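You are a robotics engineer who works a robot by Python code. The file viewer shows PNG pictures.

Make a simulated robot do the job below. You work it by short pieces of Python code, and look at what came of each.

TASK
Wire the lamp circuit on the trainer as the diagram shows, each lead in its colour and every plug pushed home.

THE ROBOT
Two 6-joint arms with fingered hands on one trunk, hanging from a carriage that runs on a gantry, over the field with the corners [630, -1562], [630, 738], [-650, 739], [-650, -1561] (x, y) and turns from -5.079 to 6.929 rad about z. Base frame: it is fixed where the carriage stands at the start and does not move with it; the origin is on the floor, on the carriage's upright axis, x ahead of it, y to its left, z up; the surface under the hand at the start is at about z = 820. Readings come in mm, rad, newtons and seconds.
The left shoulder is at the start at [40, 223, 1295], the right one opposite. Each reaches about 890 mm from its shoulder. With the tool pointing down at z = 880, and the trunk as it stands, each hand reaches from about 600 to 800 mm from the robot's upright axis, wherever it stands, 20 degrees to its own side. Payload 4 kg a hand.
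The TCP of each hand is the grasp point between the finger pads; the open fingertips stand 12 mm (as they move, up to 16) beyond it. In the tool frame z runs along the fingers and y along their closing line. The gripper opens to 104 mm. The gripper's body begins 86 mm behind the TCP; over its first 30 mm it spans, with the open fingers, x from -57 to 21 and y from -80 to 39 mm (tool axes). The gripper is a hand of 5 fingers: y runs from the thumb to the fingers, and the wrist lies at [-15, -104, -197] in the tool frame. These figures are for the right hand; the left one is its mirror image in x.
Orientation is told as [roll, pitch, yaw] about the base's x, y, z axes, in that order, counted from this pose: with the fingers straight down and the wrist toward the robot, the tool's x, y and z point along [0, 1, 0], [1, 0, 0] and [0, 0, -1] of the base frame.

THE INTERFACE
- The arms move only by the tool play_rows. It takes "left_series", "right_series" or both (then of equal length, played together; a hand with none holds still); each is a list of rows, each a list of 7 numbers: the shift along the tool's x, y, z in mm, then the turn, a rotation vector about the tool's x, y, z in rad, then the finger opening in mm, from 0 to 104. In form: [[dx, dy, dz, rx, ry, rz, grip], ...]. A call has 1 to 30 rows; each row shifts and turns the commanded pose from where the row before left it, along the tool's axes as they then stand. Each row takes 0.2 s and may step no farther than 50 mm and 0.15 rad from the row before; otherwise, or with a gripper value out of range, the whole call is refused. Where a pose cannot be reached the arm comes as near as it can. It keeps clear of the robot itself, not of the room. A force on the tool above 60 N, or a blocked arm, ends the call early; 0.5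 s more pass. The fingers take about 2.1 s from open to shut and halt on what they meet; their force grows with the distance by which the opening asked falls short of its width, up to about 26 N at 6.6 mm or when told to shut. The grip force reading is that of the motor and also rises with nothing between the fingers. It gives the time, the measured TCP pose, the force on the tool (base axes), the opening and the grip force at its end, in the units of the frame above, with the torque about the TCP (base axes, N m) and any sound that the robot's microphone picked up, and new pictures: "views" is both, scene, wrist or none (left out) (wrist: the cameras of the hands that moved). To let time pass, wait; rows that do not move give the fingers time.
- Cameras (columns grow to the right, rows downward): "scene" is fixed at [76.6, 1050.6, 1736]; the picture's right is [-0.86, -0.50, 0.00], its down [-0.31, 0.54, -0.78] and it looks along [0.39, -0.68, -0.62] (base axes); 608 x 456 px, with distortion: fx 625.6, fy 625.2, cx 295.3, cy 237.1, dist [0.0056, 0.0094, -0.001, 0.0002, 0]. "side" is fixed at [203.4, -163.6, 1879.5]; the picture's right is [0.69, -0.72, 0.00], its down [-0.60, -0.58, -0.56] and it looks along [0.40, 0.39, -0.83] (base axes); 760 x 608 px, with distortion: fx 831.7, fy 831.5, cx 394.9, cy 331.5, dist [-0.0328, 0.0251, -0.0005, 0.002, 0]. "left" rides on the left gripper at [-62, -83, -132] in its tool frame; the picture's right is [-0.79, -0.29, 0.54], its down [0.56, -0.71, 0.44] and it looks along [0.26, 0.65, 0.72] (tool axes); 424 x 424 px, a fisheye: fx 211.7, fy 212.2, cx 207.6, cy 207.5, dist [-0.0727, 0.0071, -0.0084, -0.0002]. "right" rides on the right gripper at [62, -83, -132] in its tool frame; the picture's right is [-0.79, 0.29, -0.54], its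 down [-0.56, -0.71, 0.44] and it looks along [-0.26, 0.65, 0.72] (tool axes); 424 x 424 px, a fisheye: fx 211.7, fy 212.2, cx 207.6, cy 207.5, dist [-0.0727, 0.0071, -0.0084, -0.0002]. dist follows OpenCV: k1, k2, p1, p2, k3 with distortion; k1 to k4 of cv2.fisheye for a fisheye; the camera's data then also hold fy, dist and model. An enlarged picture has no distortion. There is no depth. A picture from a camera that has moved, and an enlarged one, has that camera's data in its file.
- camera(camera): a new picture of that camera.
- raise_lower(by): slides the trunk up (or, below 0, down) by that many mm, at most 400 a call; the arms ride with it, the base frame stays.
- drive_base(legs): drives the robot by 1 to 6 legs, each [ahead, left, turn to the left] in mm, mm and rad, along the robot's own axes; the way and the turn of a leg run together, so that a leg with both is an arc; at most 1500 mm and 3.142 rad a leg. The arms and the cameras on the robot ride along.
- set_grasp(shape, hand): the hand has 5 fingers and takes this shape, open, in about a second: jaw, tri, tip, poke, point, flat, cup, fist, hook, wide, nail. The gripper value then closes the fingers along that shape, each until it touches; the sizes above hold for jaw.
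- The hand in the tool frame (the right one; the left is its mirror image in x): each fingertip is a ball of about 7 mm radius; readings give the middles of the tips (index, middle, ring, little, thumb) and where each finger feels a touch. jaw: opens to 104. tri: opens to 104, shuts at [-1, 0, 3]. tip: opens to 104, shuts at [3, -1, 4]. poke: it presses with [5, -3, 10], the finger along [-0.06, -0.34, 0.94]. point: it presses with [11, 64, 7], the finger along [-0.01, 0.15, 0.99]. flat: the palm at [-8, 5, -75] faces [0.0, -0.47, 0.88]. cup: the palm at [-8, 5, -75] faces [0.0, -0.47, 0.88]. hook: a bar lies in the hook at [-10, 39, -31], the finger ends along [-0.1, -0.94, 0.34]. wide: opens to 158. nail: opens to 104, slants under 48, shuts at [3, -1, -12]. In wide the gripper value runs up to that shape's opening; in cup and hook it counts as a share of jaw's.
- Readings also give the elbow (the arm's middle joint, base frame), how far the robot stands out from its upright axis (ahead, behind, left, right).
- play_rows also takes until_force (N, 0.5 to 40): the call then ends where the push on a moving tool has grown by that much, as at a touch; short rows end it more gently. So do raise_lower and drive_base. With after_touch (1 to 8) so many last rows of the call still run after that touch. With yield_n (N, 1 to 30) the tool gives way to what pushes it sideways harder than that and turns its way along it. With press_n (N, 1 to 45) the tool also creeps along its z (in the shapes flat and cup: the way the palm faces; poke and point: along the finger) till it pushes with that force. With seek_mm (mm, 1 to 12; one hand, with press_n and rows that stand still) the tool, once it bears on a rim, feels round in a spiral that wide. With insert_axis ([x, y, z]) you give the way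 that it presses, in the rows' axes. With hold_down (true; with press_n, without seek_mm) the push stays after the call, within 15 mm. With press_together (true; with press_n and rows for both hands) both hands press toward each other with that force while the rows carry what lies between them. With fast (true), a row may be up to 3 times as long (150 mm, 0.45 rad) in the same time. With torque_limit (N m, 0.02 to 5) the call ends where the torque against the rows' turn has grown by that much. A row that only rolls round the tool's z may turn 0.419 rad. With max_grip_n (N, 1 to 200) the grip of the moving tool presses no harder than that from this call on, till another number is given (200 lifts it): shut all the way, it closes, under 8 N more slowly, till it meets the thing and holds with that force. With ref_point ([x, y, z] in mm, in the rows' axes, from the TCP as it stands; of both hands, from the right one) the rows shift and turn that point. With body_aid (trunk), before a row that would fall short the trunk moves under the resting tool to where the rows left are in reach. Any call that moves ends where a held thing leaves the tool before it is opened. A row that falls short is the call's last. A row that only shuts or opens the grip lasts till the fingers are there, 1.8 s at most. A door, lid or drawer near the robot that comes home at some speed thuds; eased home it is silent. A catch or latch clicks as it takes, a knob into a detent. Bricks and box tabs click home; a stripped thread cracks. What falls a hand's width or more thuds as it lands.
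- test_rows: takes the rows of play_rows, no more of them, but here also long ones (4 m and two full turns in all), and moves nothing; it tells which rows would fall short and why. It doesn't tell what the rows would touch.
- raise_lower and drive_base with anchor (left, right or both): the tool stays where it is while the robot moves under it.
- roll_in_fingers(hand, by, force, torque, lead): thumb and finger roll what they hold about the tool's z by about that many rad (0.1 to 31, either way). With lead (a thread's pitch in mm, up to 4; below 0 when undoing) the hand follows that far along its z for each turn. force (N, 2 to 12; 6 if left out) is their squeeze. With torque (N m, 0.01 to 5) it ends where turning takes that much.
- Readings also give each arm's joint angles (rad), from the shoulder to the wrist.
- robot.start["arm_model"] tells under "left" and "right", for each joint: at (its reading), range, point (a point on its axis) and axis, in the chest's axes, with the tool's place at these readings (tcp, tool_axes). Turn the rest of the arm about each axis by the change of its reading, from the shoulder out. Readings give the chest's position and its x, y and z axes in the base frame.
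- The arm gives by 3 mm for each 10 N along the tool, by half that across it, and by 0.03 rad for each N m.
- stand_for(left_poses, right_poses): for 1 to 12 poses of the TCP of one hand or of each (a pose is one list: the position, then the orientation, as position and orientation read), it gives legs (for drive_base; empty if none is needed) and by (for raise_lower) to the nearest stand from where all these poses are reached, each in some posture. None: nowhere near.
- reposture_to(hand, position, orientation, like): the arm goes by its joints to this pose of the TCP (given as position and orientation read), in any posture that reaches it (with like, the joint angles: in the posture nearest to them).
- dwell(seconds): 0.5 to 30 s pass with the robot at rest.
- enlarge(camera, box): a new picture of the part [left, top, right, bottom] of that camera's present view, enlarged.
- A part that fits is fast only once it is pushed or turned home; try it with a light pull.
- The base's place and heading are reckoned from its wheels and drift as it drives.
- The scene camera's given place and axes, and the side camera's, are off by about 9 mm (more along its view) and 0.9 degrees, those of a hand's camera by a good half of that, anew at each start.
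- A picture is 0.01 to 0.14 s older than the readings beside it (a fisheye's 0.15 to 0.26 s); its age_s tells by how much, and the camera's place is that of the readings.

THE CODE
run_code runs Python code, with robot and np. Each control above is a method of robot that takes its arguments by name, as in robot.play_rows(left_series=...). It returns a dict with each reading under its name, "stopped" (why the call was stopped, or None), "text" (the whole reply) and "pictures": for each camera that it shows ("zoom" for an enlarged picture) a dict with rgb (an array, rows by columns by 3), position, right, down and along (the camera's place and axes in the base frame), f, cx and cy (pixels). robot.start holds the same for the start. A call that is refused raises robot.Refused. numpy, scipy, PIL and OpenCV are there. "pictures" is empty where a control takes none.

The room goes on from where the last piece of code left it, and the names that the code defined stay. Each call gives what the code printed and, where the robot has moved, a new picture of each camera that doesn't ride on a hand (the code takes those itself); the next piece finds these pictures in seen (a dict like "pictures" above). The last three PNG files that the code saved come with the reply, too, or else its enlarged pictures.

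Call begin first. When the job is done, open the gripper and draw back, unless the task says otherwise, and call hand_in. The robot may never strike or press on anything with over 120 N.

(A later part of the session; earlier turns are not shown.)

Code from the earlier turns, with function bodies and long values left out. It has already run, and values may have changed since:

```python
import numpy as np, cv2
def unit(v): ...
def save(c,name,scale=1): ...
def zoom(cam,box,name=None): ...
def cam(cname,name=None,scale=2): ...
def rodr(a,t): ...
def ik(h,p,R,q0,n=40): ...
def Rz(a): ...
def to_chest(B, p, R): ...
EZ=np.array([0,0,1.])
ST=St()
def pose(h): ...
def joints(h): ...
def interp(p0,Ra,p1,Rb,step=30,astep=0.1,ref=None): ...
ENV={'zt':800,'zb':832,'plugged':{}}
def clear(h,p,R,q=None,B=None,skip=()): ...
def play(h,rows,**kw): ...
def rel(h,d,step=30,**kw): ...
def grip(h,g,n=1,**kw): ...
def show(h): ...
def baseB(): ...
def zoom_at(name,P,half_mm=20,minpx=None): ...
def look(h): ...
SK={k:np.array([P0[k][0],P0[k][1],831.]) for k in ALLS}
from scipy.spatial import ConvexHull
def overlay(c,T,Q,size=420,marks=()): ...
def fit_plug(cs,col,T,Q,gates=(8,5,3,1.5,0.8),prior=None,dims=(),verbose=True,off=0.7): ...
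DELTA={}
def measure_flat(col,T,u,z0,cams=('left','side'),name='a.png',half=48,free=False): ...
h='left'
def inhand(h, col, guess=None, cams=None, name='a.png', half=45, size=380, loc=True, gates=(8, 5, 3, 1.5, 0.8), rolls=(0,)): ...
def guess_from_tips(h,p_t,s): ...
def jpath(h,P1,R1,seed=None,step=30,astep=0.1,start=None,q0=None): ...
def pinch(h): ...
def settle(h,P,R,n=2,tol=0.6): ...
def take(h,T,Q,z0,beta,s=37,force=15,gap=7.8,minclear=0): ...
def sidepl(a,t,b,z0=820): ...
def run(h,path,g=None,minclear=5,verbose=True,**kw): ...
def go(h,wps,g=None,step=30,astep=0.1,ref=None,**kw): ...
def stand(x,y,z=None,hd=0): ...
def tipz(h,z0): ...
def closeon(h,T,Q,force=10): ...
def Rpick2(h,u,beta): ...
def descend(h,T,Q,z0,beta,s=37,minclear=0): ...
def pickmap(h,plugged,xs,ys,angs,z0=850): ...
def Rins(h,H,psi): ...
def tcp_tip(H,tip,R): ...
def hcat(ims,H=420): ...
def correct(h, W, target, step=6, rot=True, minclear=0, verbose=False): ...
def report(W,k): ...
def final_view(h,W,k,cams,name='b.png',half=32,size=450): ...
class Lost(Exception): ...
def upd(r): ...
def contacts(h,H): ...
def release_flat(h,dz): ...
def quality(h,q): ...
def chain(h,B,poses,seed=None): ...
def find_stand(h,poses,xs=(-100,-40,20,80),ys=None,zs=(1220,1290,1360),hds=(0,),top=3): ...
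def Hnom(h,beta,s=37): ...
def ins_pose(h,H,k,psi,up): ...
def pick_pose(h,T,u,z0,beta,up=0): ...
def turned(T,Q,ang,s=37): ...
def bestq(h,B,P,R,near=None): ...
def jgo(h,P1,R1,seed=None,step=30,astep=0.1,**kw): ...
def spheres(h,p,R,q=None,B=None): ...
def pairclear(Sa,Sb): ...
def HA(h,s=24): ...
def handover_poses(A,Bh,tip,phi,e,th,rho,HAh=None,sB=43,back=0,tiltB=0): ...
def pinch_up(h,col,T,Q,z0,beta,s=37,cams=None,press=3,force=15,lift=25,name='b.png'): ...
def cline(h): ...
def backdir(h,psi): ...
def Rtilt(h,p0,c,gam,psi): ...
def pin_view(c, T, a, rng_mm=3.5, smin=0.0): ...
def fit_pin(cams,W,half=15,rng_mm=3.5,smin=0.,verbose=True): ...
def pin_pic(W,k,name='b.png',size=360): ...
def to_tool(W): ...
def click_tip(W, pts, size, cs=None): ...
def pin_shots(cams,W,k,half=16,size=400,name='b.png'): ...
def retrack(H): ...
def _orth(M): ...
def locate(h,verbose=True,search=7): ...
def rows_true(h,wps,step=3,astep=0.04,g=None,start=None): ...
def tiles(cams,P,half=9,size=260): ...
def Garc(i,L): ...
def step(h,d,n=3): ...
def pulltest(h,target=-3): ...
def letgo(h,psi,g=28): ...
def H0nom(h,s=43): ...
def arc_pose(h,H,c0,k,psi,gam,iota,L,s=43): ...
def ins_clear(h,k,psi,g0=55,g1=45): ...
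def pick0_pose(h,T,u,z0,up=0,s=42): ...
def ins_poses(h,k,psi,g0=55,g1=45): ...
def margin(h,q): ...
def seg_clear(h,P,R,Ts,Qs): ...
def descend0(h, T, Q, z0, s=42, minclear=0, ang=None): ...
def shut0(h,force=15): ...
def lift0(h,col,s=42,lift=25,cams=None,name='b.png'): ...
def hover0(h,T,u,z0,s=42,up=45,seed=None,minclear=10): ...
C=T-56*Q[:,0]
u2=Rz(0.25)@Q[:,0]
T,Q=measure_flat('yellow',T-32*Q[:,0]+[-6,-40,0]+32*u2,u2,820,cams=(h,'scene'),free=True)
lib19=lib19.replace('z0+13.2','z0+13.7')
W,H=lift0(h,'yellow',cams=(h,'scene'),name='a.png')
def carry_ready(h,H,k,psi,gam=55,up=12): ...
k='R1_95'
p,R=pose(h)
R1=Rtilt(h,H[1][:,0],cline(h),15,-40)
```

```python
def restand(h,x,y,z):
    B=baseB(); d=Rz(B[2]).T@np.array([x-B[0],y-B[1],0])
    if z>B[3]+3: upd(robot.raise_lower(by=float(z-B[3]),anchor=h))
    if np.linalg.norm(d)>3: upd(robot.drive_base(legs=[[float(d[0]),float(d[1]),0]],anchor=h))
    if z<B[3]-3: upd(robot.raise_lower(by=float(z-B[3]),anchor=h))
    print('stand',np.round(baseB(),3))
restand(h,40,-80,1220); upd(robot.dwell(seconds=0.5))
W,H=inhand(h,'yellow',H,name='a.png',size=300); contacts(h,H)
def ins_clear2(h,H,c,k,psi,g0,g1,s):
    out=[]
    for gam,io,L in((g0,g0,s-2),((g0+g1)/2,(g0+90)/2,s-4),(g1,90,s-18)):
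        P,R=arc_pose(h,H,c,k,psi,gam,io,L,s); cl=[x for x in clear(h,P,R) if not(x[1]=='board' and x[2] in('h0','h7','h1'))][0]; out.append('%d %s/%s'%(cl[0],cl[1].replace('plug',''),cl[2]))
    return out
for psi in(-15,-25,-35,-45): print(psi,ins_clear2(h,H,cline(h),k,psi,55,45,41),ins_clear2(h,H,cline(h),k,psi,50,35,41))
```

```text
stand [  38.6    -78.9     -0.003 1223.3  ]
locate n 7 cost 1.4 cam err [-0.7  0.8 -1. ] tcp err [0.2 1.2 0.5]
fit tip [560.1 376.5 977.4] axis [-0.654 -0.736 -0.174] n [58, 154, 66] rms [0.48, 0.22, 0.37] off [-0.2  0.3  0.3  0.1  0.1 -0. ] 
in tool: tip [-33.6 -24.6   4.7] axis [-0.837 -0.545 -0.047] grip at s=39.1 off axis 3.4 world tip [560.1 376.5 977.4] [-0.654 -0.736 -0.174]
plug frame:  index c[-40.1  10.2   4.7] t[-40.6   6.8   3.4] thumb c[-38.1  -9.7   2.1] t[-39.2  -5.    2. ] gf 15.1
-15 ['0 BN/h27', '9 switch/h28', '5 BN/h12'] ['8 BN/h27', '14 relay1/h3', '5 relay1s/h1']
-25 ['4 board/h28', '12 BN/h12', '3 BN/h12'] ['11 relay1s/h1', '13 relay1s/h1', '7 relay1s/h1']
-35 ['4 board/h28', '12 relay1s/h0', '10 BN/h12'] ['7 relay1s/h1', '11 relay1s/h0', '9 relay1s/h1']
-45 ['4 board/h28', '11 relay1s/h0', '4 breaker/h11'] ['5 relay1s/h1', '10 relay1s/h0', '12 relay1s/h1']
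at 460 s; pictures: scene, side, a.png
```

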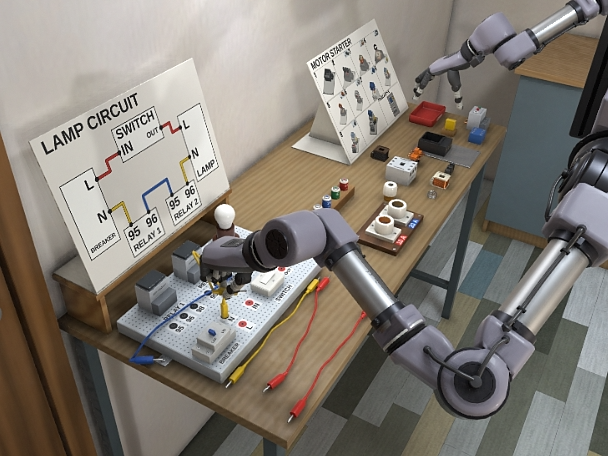

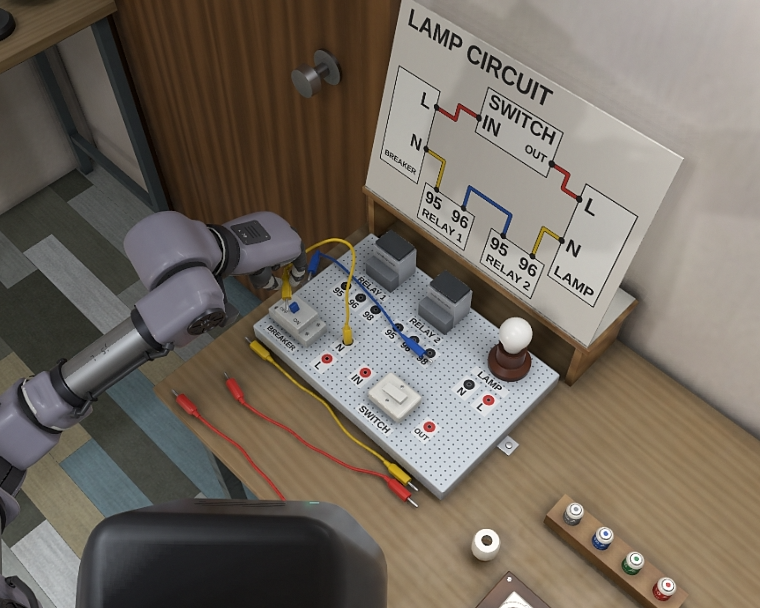

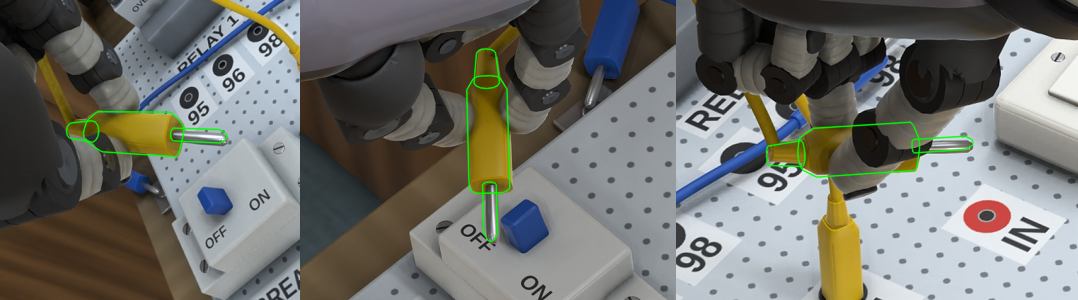

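```python
lib20=r'''
def prepose(h,col,H,k,psi,gam,via=45,minclear=3,cams=None):
    ST.cur=SK[k]; P,R=carry_ready(h,H,k,psi,gam,9)
    path=jpath(h,P+[0,0,via+25],R,bestq(h,baseB(),P+[0,0,via+25],R,joints(h))[1],step=14,astep=0.08); path+=interp(*path[-1],P,R,10)
    run(h,path,minclear=minclear); upd(robot.dwell(seconds=0.5)); show(h)
    W=retrack(H); pin_shots(cams or (h,'scene'),W,k); return W
def ball(W): return W[0]-2*W[1][:,0]
def center(h,W,k,pts,z=3.2,cams=None):
    W=click_tip(W,pts,400); H=to_tool(W); print('was ball-socket',np.round(ball(W)-SK[k],1))
    rel(h,SK[k]+[0,0,z]-ball(W),step=3); upd(robot.dwell(seconds=0.5)); W=retrack(H); print('ball-socket',np.round(ball(W)-SK[k],1),'F',ST.r[h+'_mean force'])
    pin_shots(cams or (h,'scene'),W,k,half=12); return W,H
'''
open('lib20.py','w').write(lib20); exec(lib20)
psi=-30; W=prepose(h,'yellow',H,k,psi,51)
```

```text
check: fails 0 margin 0.48 jump 0.13 clear (14.9, 'relay1', 'h3') q [ 0.4   0.33  1.21 -0.65 -0.43  0.24]
left [717.8, 437.8, 894.7] [0.836, -0.483, -0.187] F [-0.05, 0.24, 0.16] w 3.0 gf 15.2 tips [-5.9, 6.5, 3.7] [6.3, -9.8, 2.0] [('left_touch', [[-3.4, 3.0, 3.5], None, None, None, [3.8, -6.8, 2.7]])]
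locate n 1 cost 0.5 cam err [ 0.5 -0.6  0.6] tcp err [-0.5  2.   1.8]
at 466 s; pictures: scene, side, b.png
```

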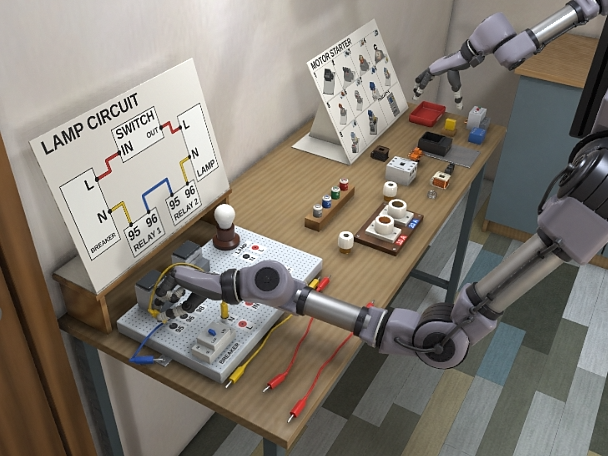

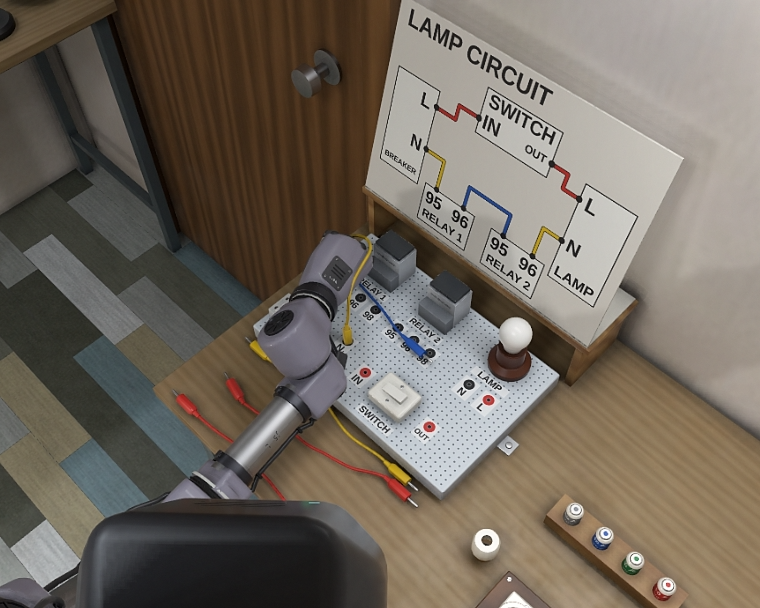

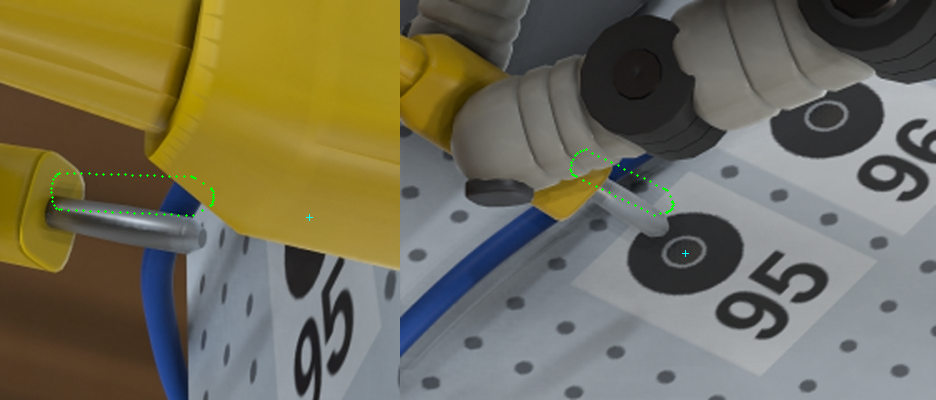

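```python
W=click_tip(W,[(191,234),(655,221)],400); H=to_tool(W); print(np.round(ball(W)-SK[k],1))
pt,Rt=ST.true; R2=Rz(np.radians(-10))@Rt; P2=SK[k]+[0,0,7]-R2@H[0]
print(clear(h,P2,R2,joints(h),baseB())[:3])
rows,path=rows_true(h,[(P2,R2)],step=4,astep=0.03); play(h,rows); psi=-40; upd(robot.dwell(seconds=0.5))
g=guess_from_tips(h,H[1][:,0],39); W,H=inhand(h,'yellow',(H[0],g[1]),name='a.png',cams=(h,'scene'),size=300); contacts(h,H); pin_shots((h,'scene'),W,k)
```

```text
clicked tip shift [-2.   3.2 -0.6] miss [0.29 0.29]
[-0.5  5.4 11. ]
[(11.0, 'relay1s', 'h0'), (12.7, 'relay1', 'h1'), (23.9, 'board', 'h28')]
locate n 2 cost 0.4 cam err [-0.2  0.8 -0. ] tcp err [ 0.1 -0.6  1.6]
fit tip [704.6 422.7 857.3] axis [-0.441 -0.4   -0.803] n [70, 82] rms [0.26, 0.26] off [ 0.   0.1 -0.  -0. ] 
in tool: tip [-30.5 -27.    5.9] axis [-0.789 -0.615 -0.004] grip at s=39.6 off axis 3.1 world tip [704.6 422.7 857.3] [-0.441 -0.4   -0.803]
plug frame:  index c[-39.7  10.9   2.8] t[-39.8   6.1   2.5] thumb c[-39.6  -9.3   3.2] t[-38.5  -5.4   3.2] gf 14.6
at 468 s; pictures: scene, side, a.png, b.png
```

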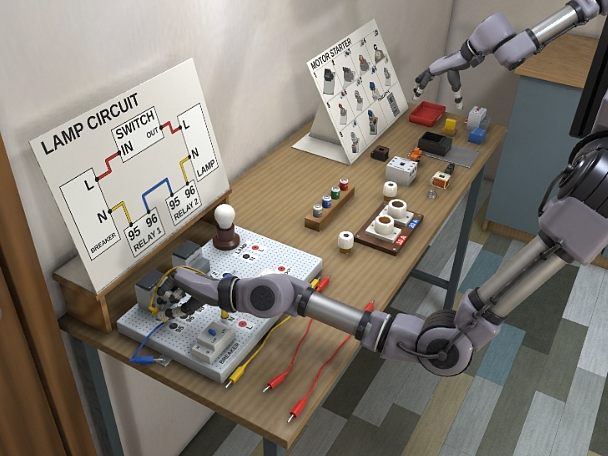

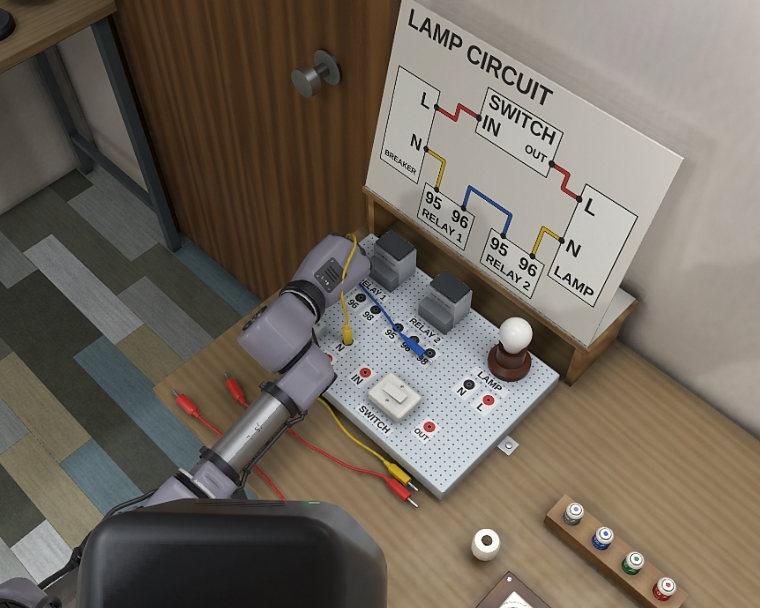

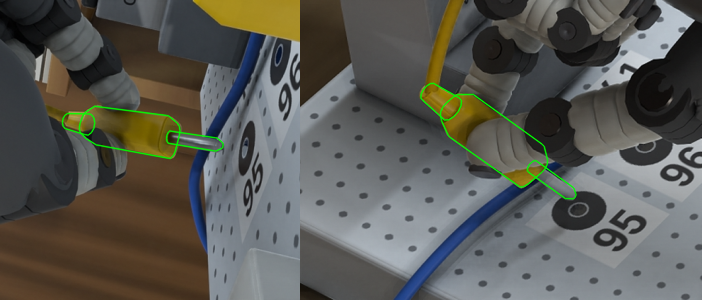

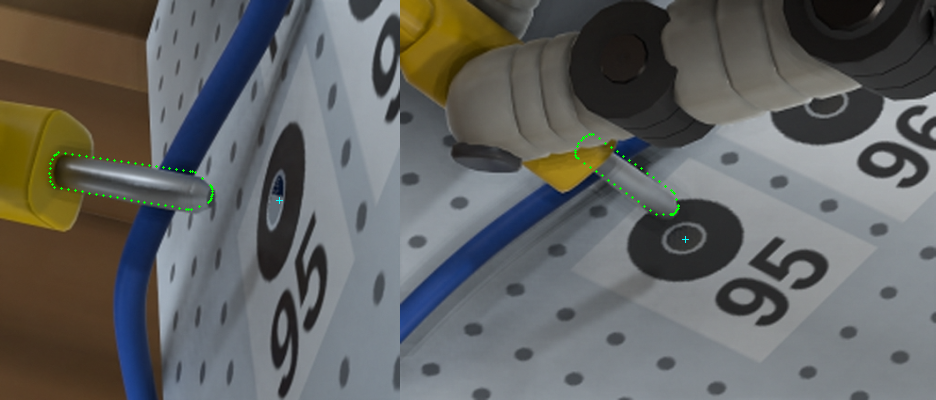

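```python
lib21=r'''
def track(h,col,H,cams,s=None):
    import io,contextlib
    with contextlib.redirect_stdout(io.StringIO()): W,H2=inhand(h,col,H,name=None,cams=cams,gates=(4,2.5,1.5,0.8))
    return W,H2
def seat(h,col,W,H,k,cams=None,auto=True):
    cams=cams or (h,'scene'); pics=[]
    for z in(3.4,1.9):
        rel(h,SK[k]+[0,0,z]-ball(W),step=3); upd(robot.dwell(seconds=0.5))
        if auto:
            W2,H2=track(h,col,H,cams)
            if np.linalg.norm(H2[0]-H[0])>6: print('track jump',H2[0]-H[0]); break
            W,H=W2,H2
        else: W=retrack(H)
        print('ball-socket',np.round(ball(W)-SK[k],1),'F',ST.r[h+'_mean force'])
    pics.append(tiles(cams,SK[k]+[0,0,3]))
    d=SK[k]-ball(W); a=W[1][:,0]; step(h,[d[0],d[1],-0.8])
    for i in range(5):
        F=step(h,unit(a-EZ)*0.9)
        if F[2]>1.6: break
    print('F',F,i)
    W,H=track(h,col,H,cams) if auto else (retrack(H),H); print('ball-socket',np.round(ball(W)-SK[k],1),'axis',W[1][:,0])
    pics.append(tiles(cams,SK[k]+[0,0,3])); save(np.hstack(pics[0]+pics[1]),'b.png'); return W,H
def grip_s(h,H):
    f=np.array(ST.r[h+'_fingertips']); return float(-((f[0]+f[4])/2-H[0])@H[1][:,0])
def pivot(h,W,H,k,dgam,cams=None,upto=1.0,fmax=7):
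    cams=cams or (h,'scene'); pt,Rt=ST.true; s=grip_s(h,H); Gt=H[0]-s*H[1][:,0]; G0=pt+Rt@Gt; v=G0-SK[k]; L=np.linalg.norm(v); i0=np.arcsin(v[2]/L); bk=-unit([v[0],v[1],0])
    ax=unit(np.cross(bk,EZ)); print('start incl %.0f L %.1f s %.1f'%(np.degrees(i0),L,s)); cur=(pt,Rt); pics=[]; extra=0
    for n,t in enumerate(np.linspace(0,1,8)[1:]):
        if t>upto+1e-6: break
        i=i0+(np.pi/2-i0)*t; dl=np.interp(np.degrees(i),[50,63,71,77,83,90],[0.4,1.4,2.0,2.7,3.7,5.0])+extra
        R=rodr(ax,np.radians(dgam)*min(1,t*1.25))@Rt; P=SK[k]+(L-dl)*(-np.cos(i)*bk+np.sin(i)*EZ)-R@Gt
        rows,_=rows_true(h,[(P,R)],step=1.6,astep=0.02,start=cur); play(h,rows+[[0,0,0,0,0,0,0]]*3); cur=(P,R); F=np.array(ST.r[h+'_mean force'])
        print('  incl %.0f'%np.degrees(i),F,ST.r[h+'_finger_force'])
        if F[2]>4: extra-=0.7
        if F[2]<0.8 and t<0.8: extra+=0.5
        if n in(2,6): DELTA.pop(h,None); look(h); pics+=tiles(cams,SK[k]+[0,0,10])
        if np.linalg.norm(F)>fmax: print('force high'); break
    save(np.hstack(pics),'b.png') if pics else None
def pushhome(h,k,cams=None,fmax=17,maxtravel=30):
    cams=cams or (h,'scene'); F=np.array(ST.r[h+'_mean force']); snap=False; tr=0; log=[]
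    while tr<maxtravel:
        lat=np.hypot(F[0],F[1]); dz=0.0 if lat>2.5 and F[2]>6 else 0.8 if F[2]>13 else 1.8
        F=step(h,[np.clip(0.45*F[0],-1.2,1.2),np.clip(0.45*F[1],-1.2,1.2),-dz]); tr+=max(dz,0.3); log.append(np.round(F,1).tolist())
        if 'snap' in str(ST.r.get('heard','')): snap=True
        if snap or F[2]>fmax: break
    print('snap',snap,'travel %.1f'%tr,log[-6:],'gf',ST.r[h+'_finger_force'])
    if snap and F[2]<11: F=step(h,[0,0,-1.5]); print('after',F)
    DELTA.pop(h,None); look(h); save(np.hstack(tiles(cams,SK[k]+[0,0,12])),'a.png'); return snap
'''
open('lib21.py','w').write(lib21); exec(lib21)
W,H=seat(h,'yellow',W,H,k)
```

```text
ball-socket [ 0.  -0.3  3.5] F [0.14, 0.06, -0.2]
ball-socket [ 0.1 -0.3  1.9] F [0.43, 0.03, 0.1]
F [1.21 0.86 1.83] 1
ball-socket [-0.2 -0.7  0.7] axis [-0.432 -0.407 -0.805]
at 473 s; pictures: scene, side, b.png
```

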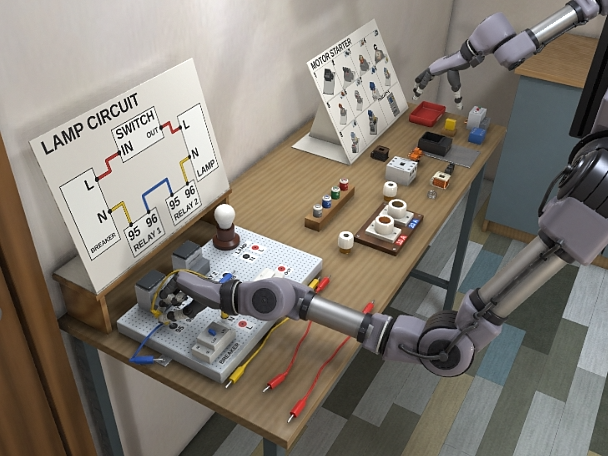

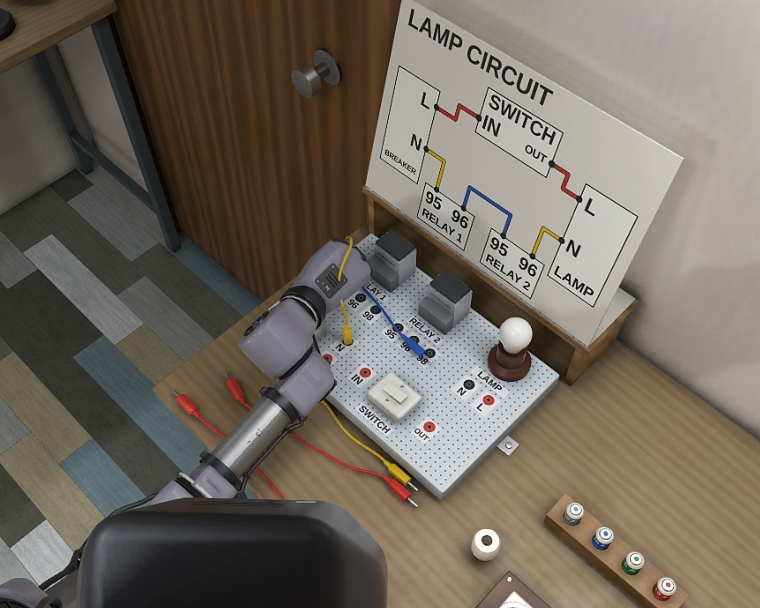

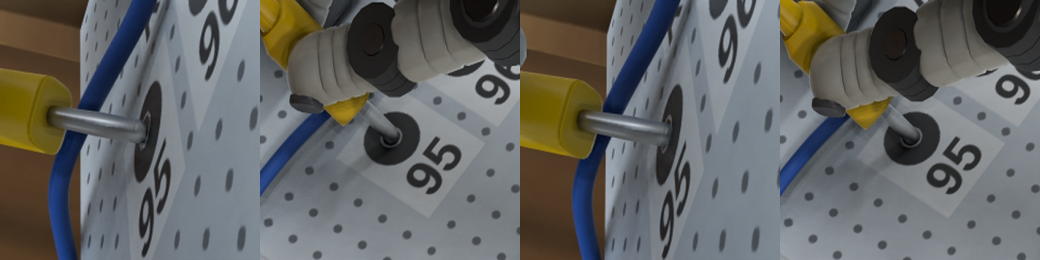

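```python
def final_clear(h,H,k,dgam):
    pt,Rt=ST.true; s=grip_s(h,H); Gt=H[0]-s*H[1][:,0]; v=pt+Rt@Gt-SK[k]; ax=unit(np.cross(-unit([v[0],v[1],0]),EZ)); R=rodr(ax,np.radians(dgam))@Rt
    P=SK[k]+(s-19)*EZ-R@Gt; q,ok=ik(h,*to_chest(baseB(),P,R),joints(h)); return ok,np.round(q,2),clear(h,P,R,q,baseB())[:3]
for d in(10,16,22): print(d,final_clear(h,H,k,d))
pivot(h,W,H,k,16); show(h)
```

```text
10 (True, array([ 0.35,  0.37,  1.4 , -0.01, -0.58, -0.28]), [(9.0, 'board', 'h7'), (9.8, 'breaker', 'h11'), (10.1, 'relay1s', 'h1')])
16 (True, array([ 0.4 ,  0.39,  1.4 ,  0.11, -0.71, -0.32]), [(8.9, 'relay1s', 'h1'), (10.1, 'board', 'h7'), (15.9, 'breaker', 'h11')])
22 (True, array([ 0.45,  0.41,  1.39,  0.21, -0.83, -0.35]), [(7.7, 'relay1s', 'h1'), (11.2, 'board', 'h7'), (19.9, 'breaker', 'h10')])
start incl 55 L 37.6 s 39.4
  incl 60 [2.97 1.12 3.  ] 15.3
  incl 65 [2.99 1.42 2.59] 15.2
  incl 70 [2.5  0.91 2.4 ] 15.0
  incl 75 [2.32 0.17 2.21] 14.9
  incl 80 [3.08 0.47 3.07] 14.9
  incl 85 [2.37 0.03 3.62] 15.0
  incl 90 [2.25 0.12 4.19] 15.1
left [705.6, 416.5, 888.2] [0.582, -0.346, -0.258] F [2.25, 0.12, 4.19] w 3.1 gf 15.1 tips [-6.2, 7.3, 4.6] [7.2, -9.0, 1.8] [('left_touch', [[-3.5, 4.2, 4.2], None, None, None, [3.8, -5.3, 2.0]])]
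at 482 s; pictures: scene, side, b.png
```

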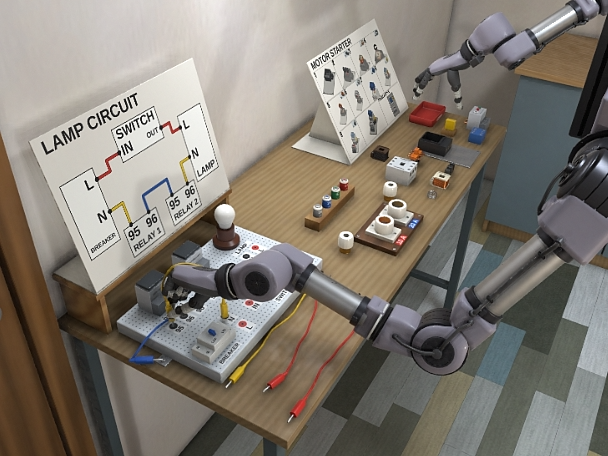

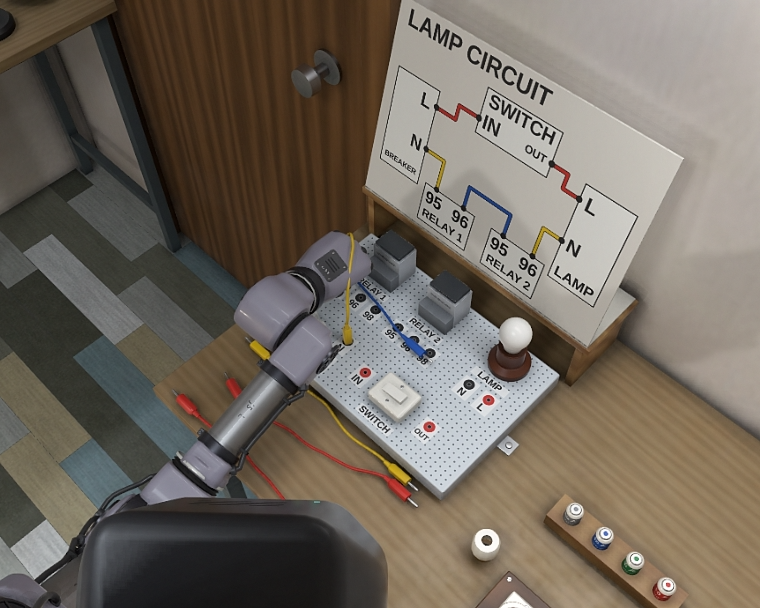

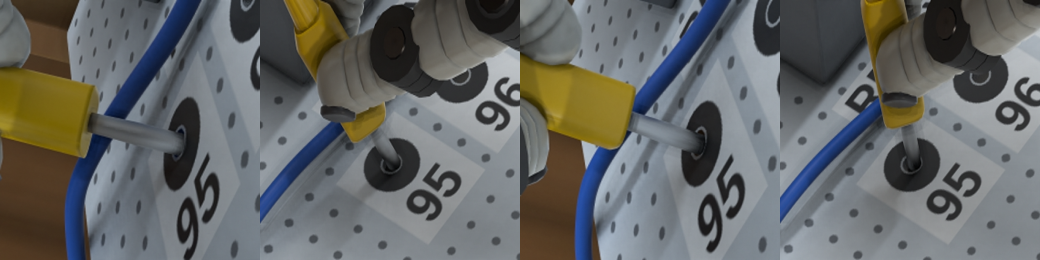

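```python
lib22=r'''
def fit_in_socket(h,col,k,cams=None,depth=4,name=None,lean=None):
    cams=cams or (h,'scene'); import io,contextlib
    with contextlib.redirect_stdout(io.StringIO()): c,pt,Rt=locate(h)
    f=np.array(ST.r[h+'_fingertips']); cl=Rt@unit(f[0]-f[4]); a=-EZ if lean is None else unit(lean); cl=unit(cl-a*(a@cl)); Q=np.c_[a,cl,np.cross(a,cl)]; T=SK[k]+depth*a
    cs=[zoom_at(n,SK[k]+[0,0,25],38) for n in cams]
    def pr(T,Q):
        a=Q[:,0]; X=T+a*(850-T[2])/a[2]; return (X-SK[k])[:2]*4
    T,Q=fit_plug(cs,col,T,Q,gates=(6,4,2.5,1.5,0.8),prior=pr,off=0.4,verbose=False)
    print('  in socket: depth %.1f lean deg'%(850-T[2]),np.round(np.degrees(-Q[:2,0]),1),'score %.0f'%fit_plug.score)
    if name: save(hcat([overlay(c,T,Q,300) for c in cs],300),name)
    return T,Q
def upright(h,col,k,cams=None,n=3):
    depth=4; lean=None
    for i in range(n):
        T,Q=fit_in_socket(h,col,k,cams,depth,name='b.png',lean=lean); depth=850-T[2]; l=-Q[:2,0]; lean=Q[:,0]
        if np.linalg.norm(l)<0.045 or np.linalg.norm(l)>0.35: break
        d=-l*36*0.9; F=step(h,[d[0]/2,d[1]/2,-0.4],1); F=step(h,[d[0]/2,d[1]/2,-0.5]); print('  F',F); lean=unit(lean-EZ)
    return np.linalg.norm(l)
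'''
open('lib22.py','w').write(lib22); exec(lib22)
l=upright(h,'yellow',k)
if l<0.07: ok=pushhome(h,k)
```

```text
in socket: depth 1.2 lean deg [6.1 0.2] score 144
Traceback (most recent call last):
  File "code89", line 23, in <module>
    l=upright(h,'yellow',k)
  File "code73", line 3, in step
    r=play(h,[[*[float(x) for x in pose(h)[1].T@np.array(d,float)],0,0,0,ST.grip[h]]]+[[0,0,0,0,0,0,ST.grip[h]]]*n); return np.array(r[h+'_mean force'])
                                                                                                                                     ~^^^^^^^^^^^^^^^^^
KeyError: 'left_mean force'
at 483 s; pictures: scene, side, b.png
```

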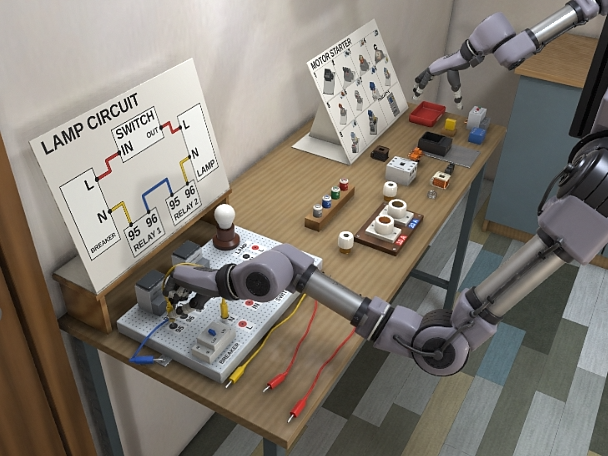

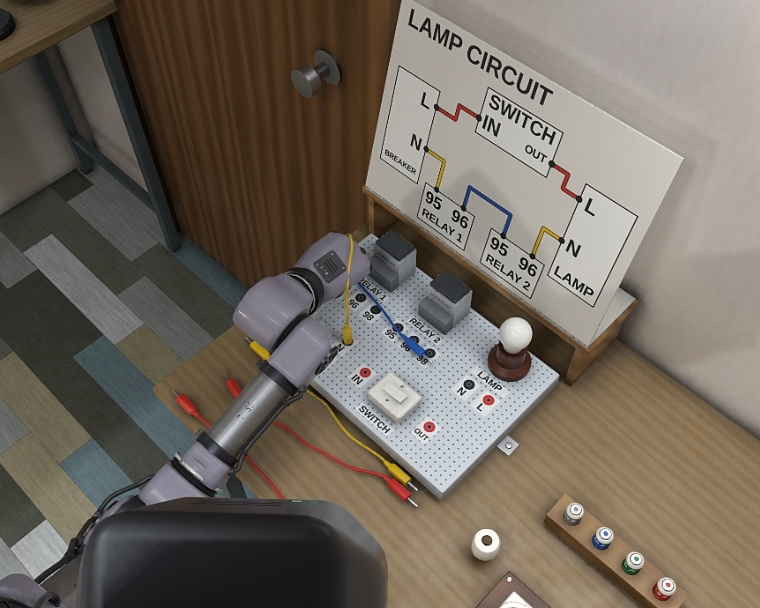

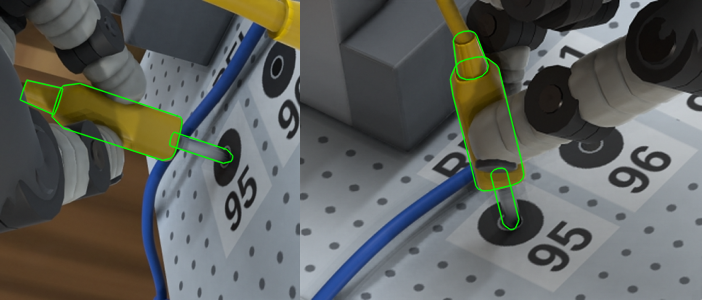

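```python
lib22=lib22.replace('-0.4],1)','-0.4],2)'); exec(lib22)
l=upright(h,'yellow',k)
if l<0.07: ok=pushhome(h,k)
```

```text
in socket: depth 1.2 lean deg [ 4.5 -0.7] score 144
  F [ 3.4  -0.59  4.94]
  in socket: depth 1.1 lean deg [ 0.5 -0.7] score 142
heard snap
snap True travel 24.9 [[-1.8, -0.7, 16.6], [0.3, 0.4, 14.5], [-0.8, 0.6, 15.4], [0.8, -0.2, 15.0], [0.3, -0.8, 15.3], [2.1, 0.8, 10.1]] gf 15.2
after [-0.42  1.08 13.44]
at 506 s; pictures: scene, side, b.png, a.png
```

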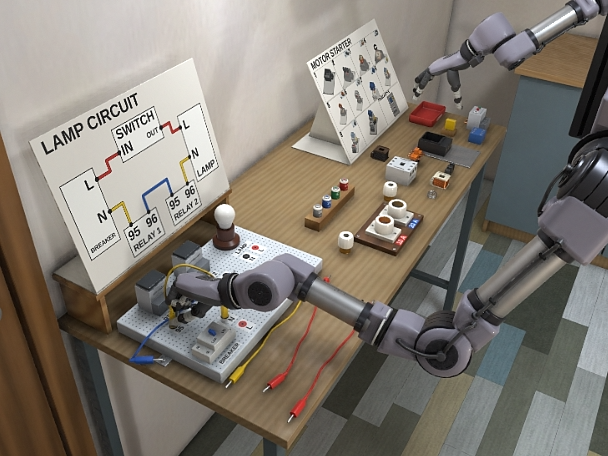

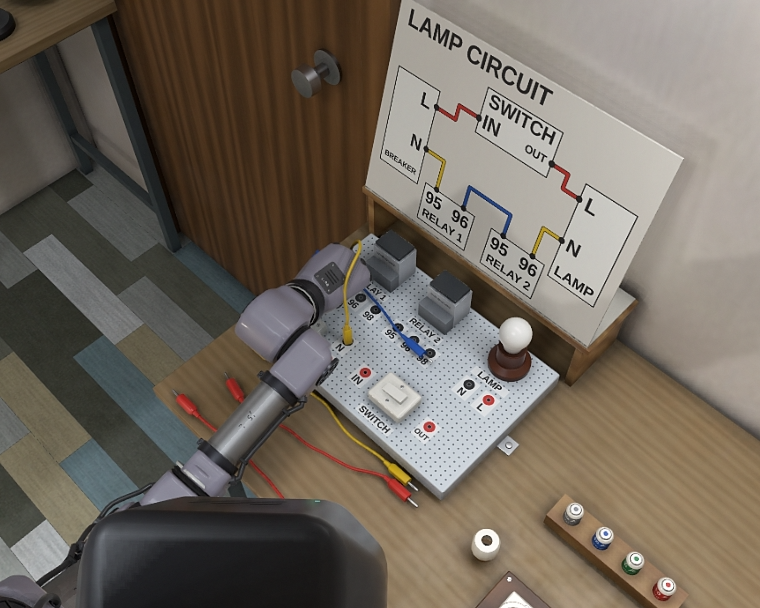

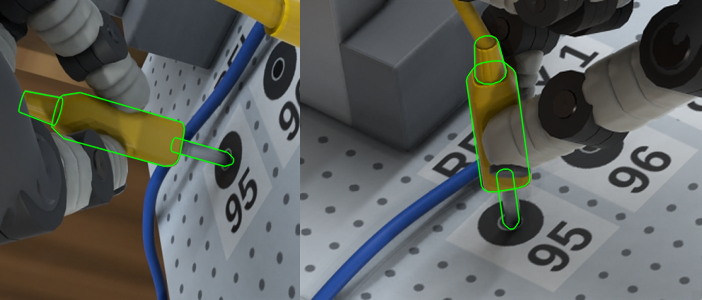

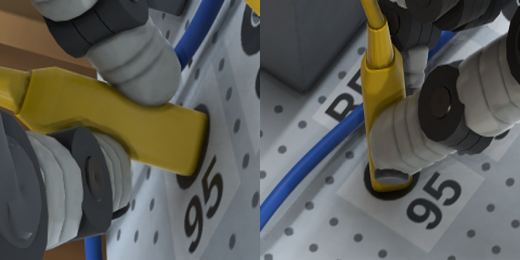

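```python
def letgo(h,moves,g=26):
    ST.allow_loss=True; grip(h,g); ST.allow_loss=False
    p,R=pose(h); r=go(h,[(p+np.array(m,float),R) for m in moves],step=6,minclear=-3,until_force=4); print('out',ST.r[h+'_contact_force']); return r
t=pulltest(h); r=letgo(h,[(-14,-12,12),(-35,-12,40),(-80,10,80),(-130,30,130)]); ENV['plugged'][k]=SK[k]
save(zoom('side',[250,200,470,380]),'a.png',0.8); save(zoom('scene',[110,240,270,380]),'b.png')
```

```text
pull [ 1.07  1.18 -4.63]
check: fails 0 margin 0.47 jump 0.09 clear (7.0, 'breaker', 'h10') q [-0.14  1.14  2.04  0.25 -0.83  0.4 ]
STOPPED: stopped in row 8 (left hand): the force on the tool changed by as much as was asked; the commanded pose now lies on the row's line, as far along as the tool got
out [0.6, 0.5, -1.7]
at 515 s; pictures: scene, side, a.png, b.png
```

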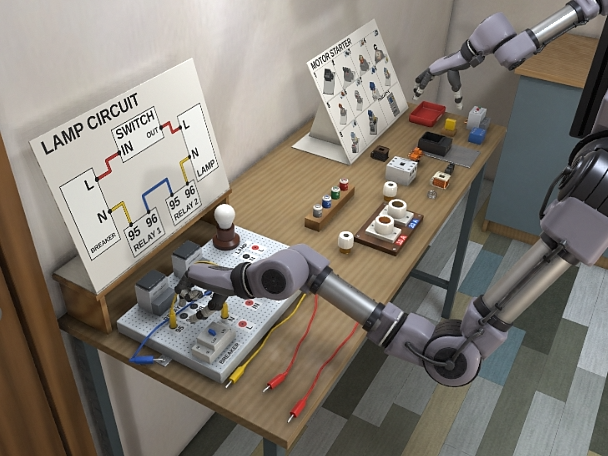

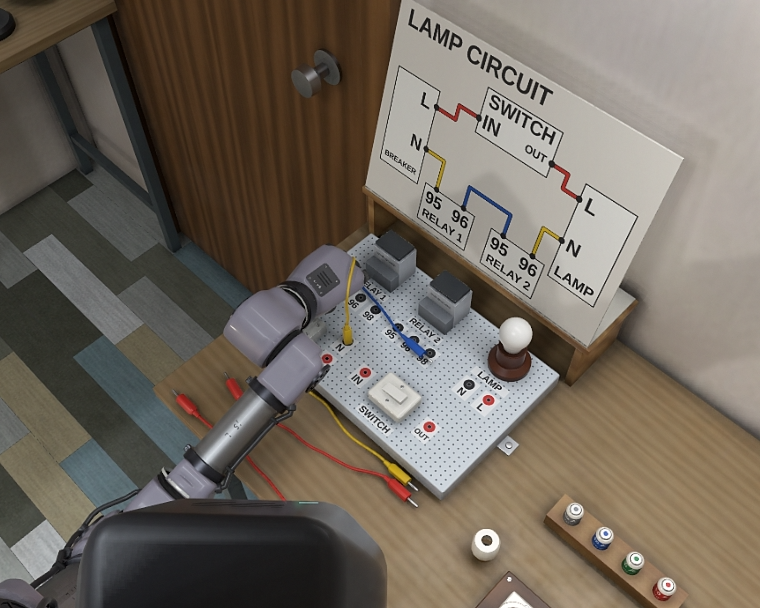

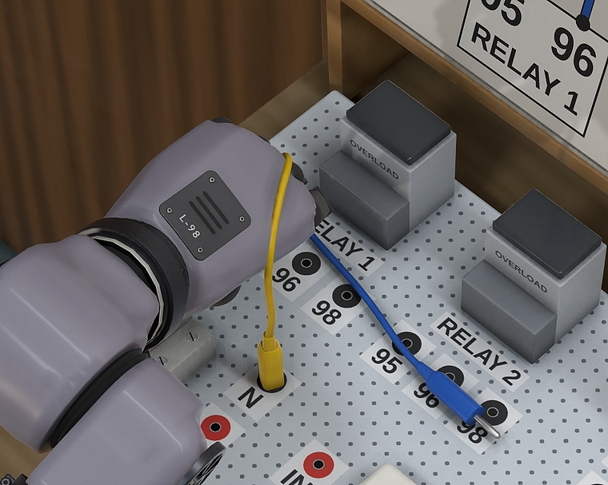

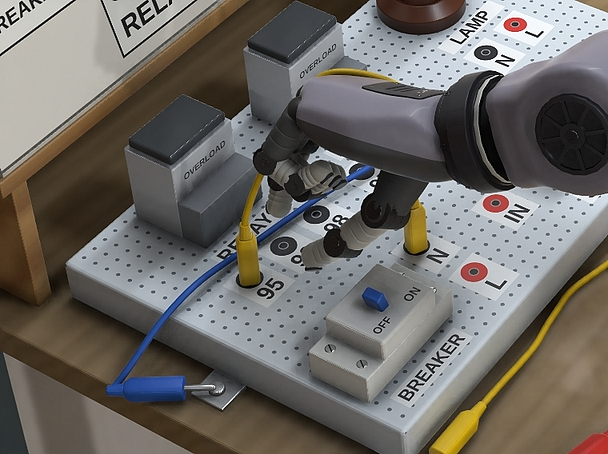

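```python
p,R=pose(h); print(p)
r=go(h,[(p+[-4,3,-7],R),(p+[-16,28,-6],R),(p+[-28,58,-2],R)],step=4,minclear=2,until_force=3); upd(robot.dwell(seconds=0.5)); show(h)
save(hcat([zoom('side',[250,200,470,380])['rgb'],zoom('scene',[110,240,270,380])['rgb']],420),'b.png')
```

```text
[678.5 404.2 891.6]
check: fails 0 margin 0.56 jump 0.01 clear (-7.9, 'breaker', 'h8') q [ 0.23  0.59  1.58  0.24 -0.72 -0.23]
Traceback (most recent call last):
  File "code92", line 3, in <module>
    r=go(h,[(p+[-4,3,-7],R),(p+[-16,28,-6],R),(p+[-28,58,-2],R)],step=4,minclear=2,until_force=3); upd(robot.dwell(seconds=0.5)); show(h)
RuntimeError: path refused by own check 0 0.011470549612117797 (-7.9, 'breaker', 'h8')
at 515 s; pictures: none, as the robot has not moved
```

```python
def string_len(h,P,R,A,Bq):
    # shortest cord from A to Bq that stays over the hand, in the best of a fan of planes
    S=spheres(h,P,R); C=np.array([s[0] for s in S]); r=np.array([s[1] for s in S])+2; e=unit(Bq-A); n0=unit(np.cross(EZ,e)); out=[]
    for t in np.radians(np.arange(-50,51,10)):
        n=rodr(e,t)@n0; up=np.cross(e,n); d=(C-A)@n; m=np.abs(d)<r; rr=np.sqrt(r[m]**2-d[m]**2); xy=np.c_[(C[m]-A)@e,(C[m]-A)@up]
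        pts=[[0,0],[np.linalg.norm(Bq-A),0],[40,-1]]+[list(c+q*np.array([np.cos(a_),np.sin(a_)])) for c,q in zip(xy,rr) for a_ in np.linspace(0,2*np.pi,12)]
        pts=np.array(pts); pts=pts[pts[:,1]>=-1]; out.append(ConvexHull(pts).area-np.linalg.norm(Bq-A))
    return np.round(out).astype(int)
A_,B_=SK['R1_95']+[0,0,44],SK['BN']+[0,0,44]
p,R=pose(h); print('now',string_len(h,p,R,A_,B_))
for yaw,d in[(-15,(0,0,2)),(-30,(0,0,6)),(-45,(0,0,10)),(-30,(-15,10,14)),(-45,(-15,10,18)),(-45,(-35,20,28)),(-45,(-60,35,35))]:
    R2=Rz(np.radians(yaw))@R; q,ok=ik(h,*to_chest(baseB(),p+d,R2),joints(h)); print(yaw,d,ok,np.round(q,1),clear(h,p+d,R2,q,baseB())[:2],string_len(h,p+d,R2,A_,B_))
```

```text
now [143 156 191 203 227 268 306 386 457 457 419]
-15 (0, 0, 2) True [ 0.3  0.6  1.6  0.6 -0.8 -0.6] [(11.0, 'breaker', 'h9'), (11.2, 'lever', 'h10')] [137 145 157 193 213 245 275 311 386 405 431]
-30 (0, 0, 6) True [ 0.3  0.7  1.5  1.1 -0.8 -1. ] [(12.8, 'lever', 'h10'), (15.8, 'breaker', 'h9')] [125 137 142 158 206 240 285 290 352 411 414]
-45 (0, 0, 10) True [ 0.4  0.7  1.3  1.5 -1.  -1.4] [(17.7, 'plugR1_95', 'h7'), (19.7, 'lever', 'h10')] [118 123 137 144 186 238 292 287 336 414 431]
-30 (-15, 10, 14) True [ 0.3  0.8  1.6  1.1 -0.8 -1. ] [(11.9, 'lever', 'h9'), (12.8, 'breaker', 'h8')] [101 101 101 113 143 176 244 312 352 437 455]
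-45 (-15, 10, 18) True [ 0.4  0.8  1.4  1.5 -1.  -1.4] [(18.6, 'breaker', 'h8'), (18.9, 'lever', 'h9')] [101 101 101 101 116 151 252 322 349 431 470]
-45 (-35, 20, 28) True [ 0.3  0.9  1.5  1.6 -0.9 -1.4] [(16.8, 'breaker', 'h7'), (16.8, 'lever', 'h8')] [101 101 101 101 101 101 101 279 358 439 516]
-45 (-60, 35, 35) True [ 0.2  1.   1.5  1.7 -0.9 -1.4] [(17.8, 'lever', 'h7'), (22.2, 'breaker', 'h7')] [101 101 101 101 101 101 101 101 350 437 558]
at 515 s; pictures: none, as the robot has not moved
```

```python
wp=[(p+np.array(d,float),Rz(np.radians(y))@R) for y,d in[(-15,(-3,2,1)),(-30,(-10,7,8)),(-45,(-18,12,16)),(-45,(-35,20,26)),(-45,(-65,38,40)),(-45,(-110,60,80))]]
r=go(h,wp,step=5,astep=0.04,minclear=4,until_force=3); upd(robot.dwell(seconds=1)); show(h)
save(hcat([zoom('side',[250,200,470,380])['rgb'],zoom('scene',[110,240,270,380])['rgb']],420),'b.png')
```

```text
check: fails 0 margin 0.44 jump 0.09 clear (6.5, 'lever', 'h10') q [-0.12  1.49  1.58  2.42 -0.6  -1.69]
STOPPED: stopped in row 12 (left hand): the force on the tool changed by as much as was asked; the commanded pose now lies on the row's line, as far along as the tool got
left [673.6, 407.3, 897.0] [0.575, -0.335, -0.666] F [0.82, 0.79, -2.03] w 26.0 gf 0.1 tips [-7.0, 18.8, 3.4] [-0.9, -20.7, 2.5] []
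at 519 s; pictures: scene, side, b.png
```

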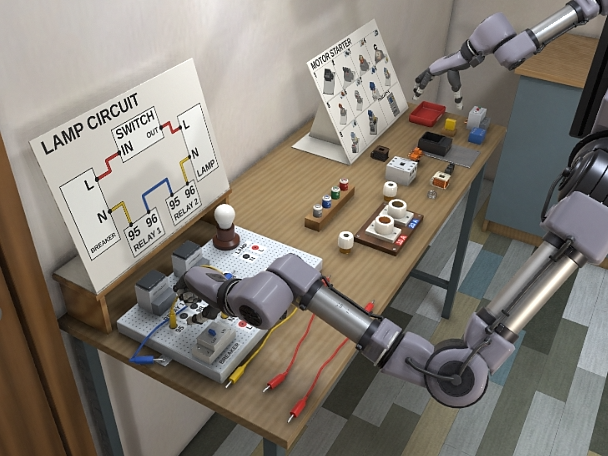

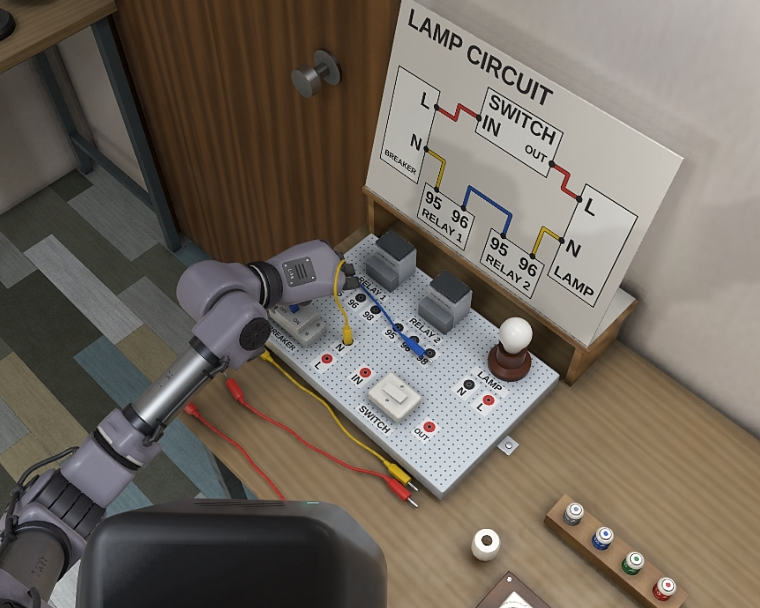

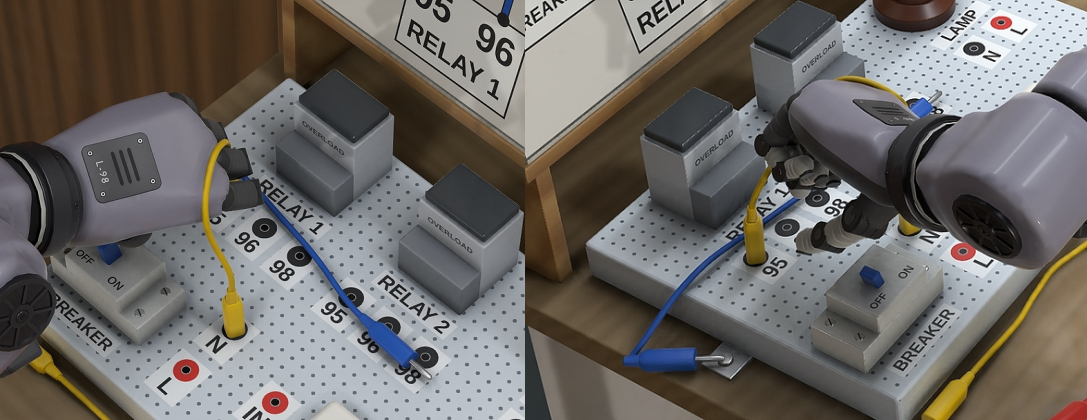

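```python
import inspect
h='left'
P,R=pose(h)
print(P,R)
a=zoom_at('side',np.array([660,400,910]),110); save(a,'a.png')
b=zoom_at('scene',np.array([660,400,910]),110); save(b,'b.png')
c=cam('left'); save(c,'c.png',2)
```

```text
[673.6 407.3 897. ] [[ 0.378  0.743  0.553]
 [ 0.77  -0.583  0.257]
 [ 0.514  0.329 -0.793]]
at 519 s; pictures: a.png, b.png, c.png
```

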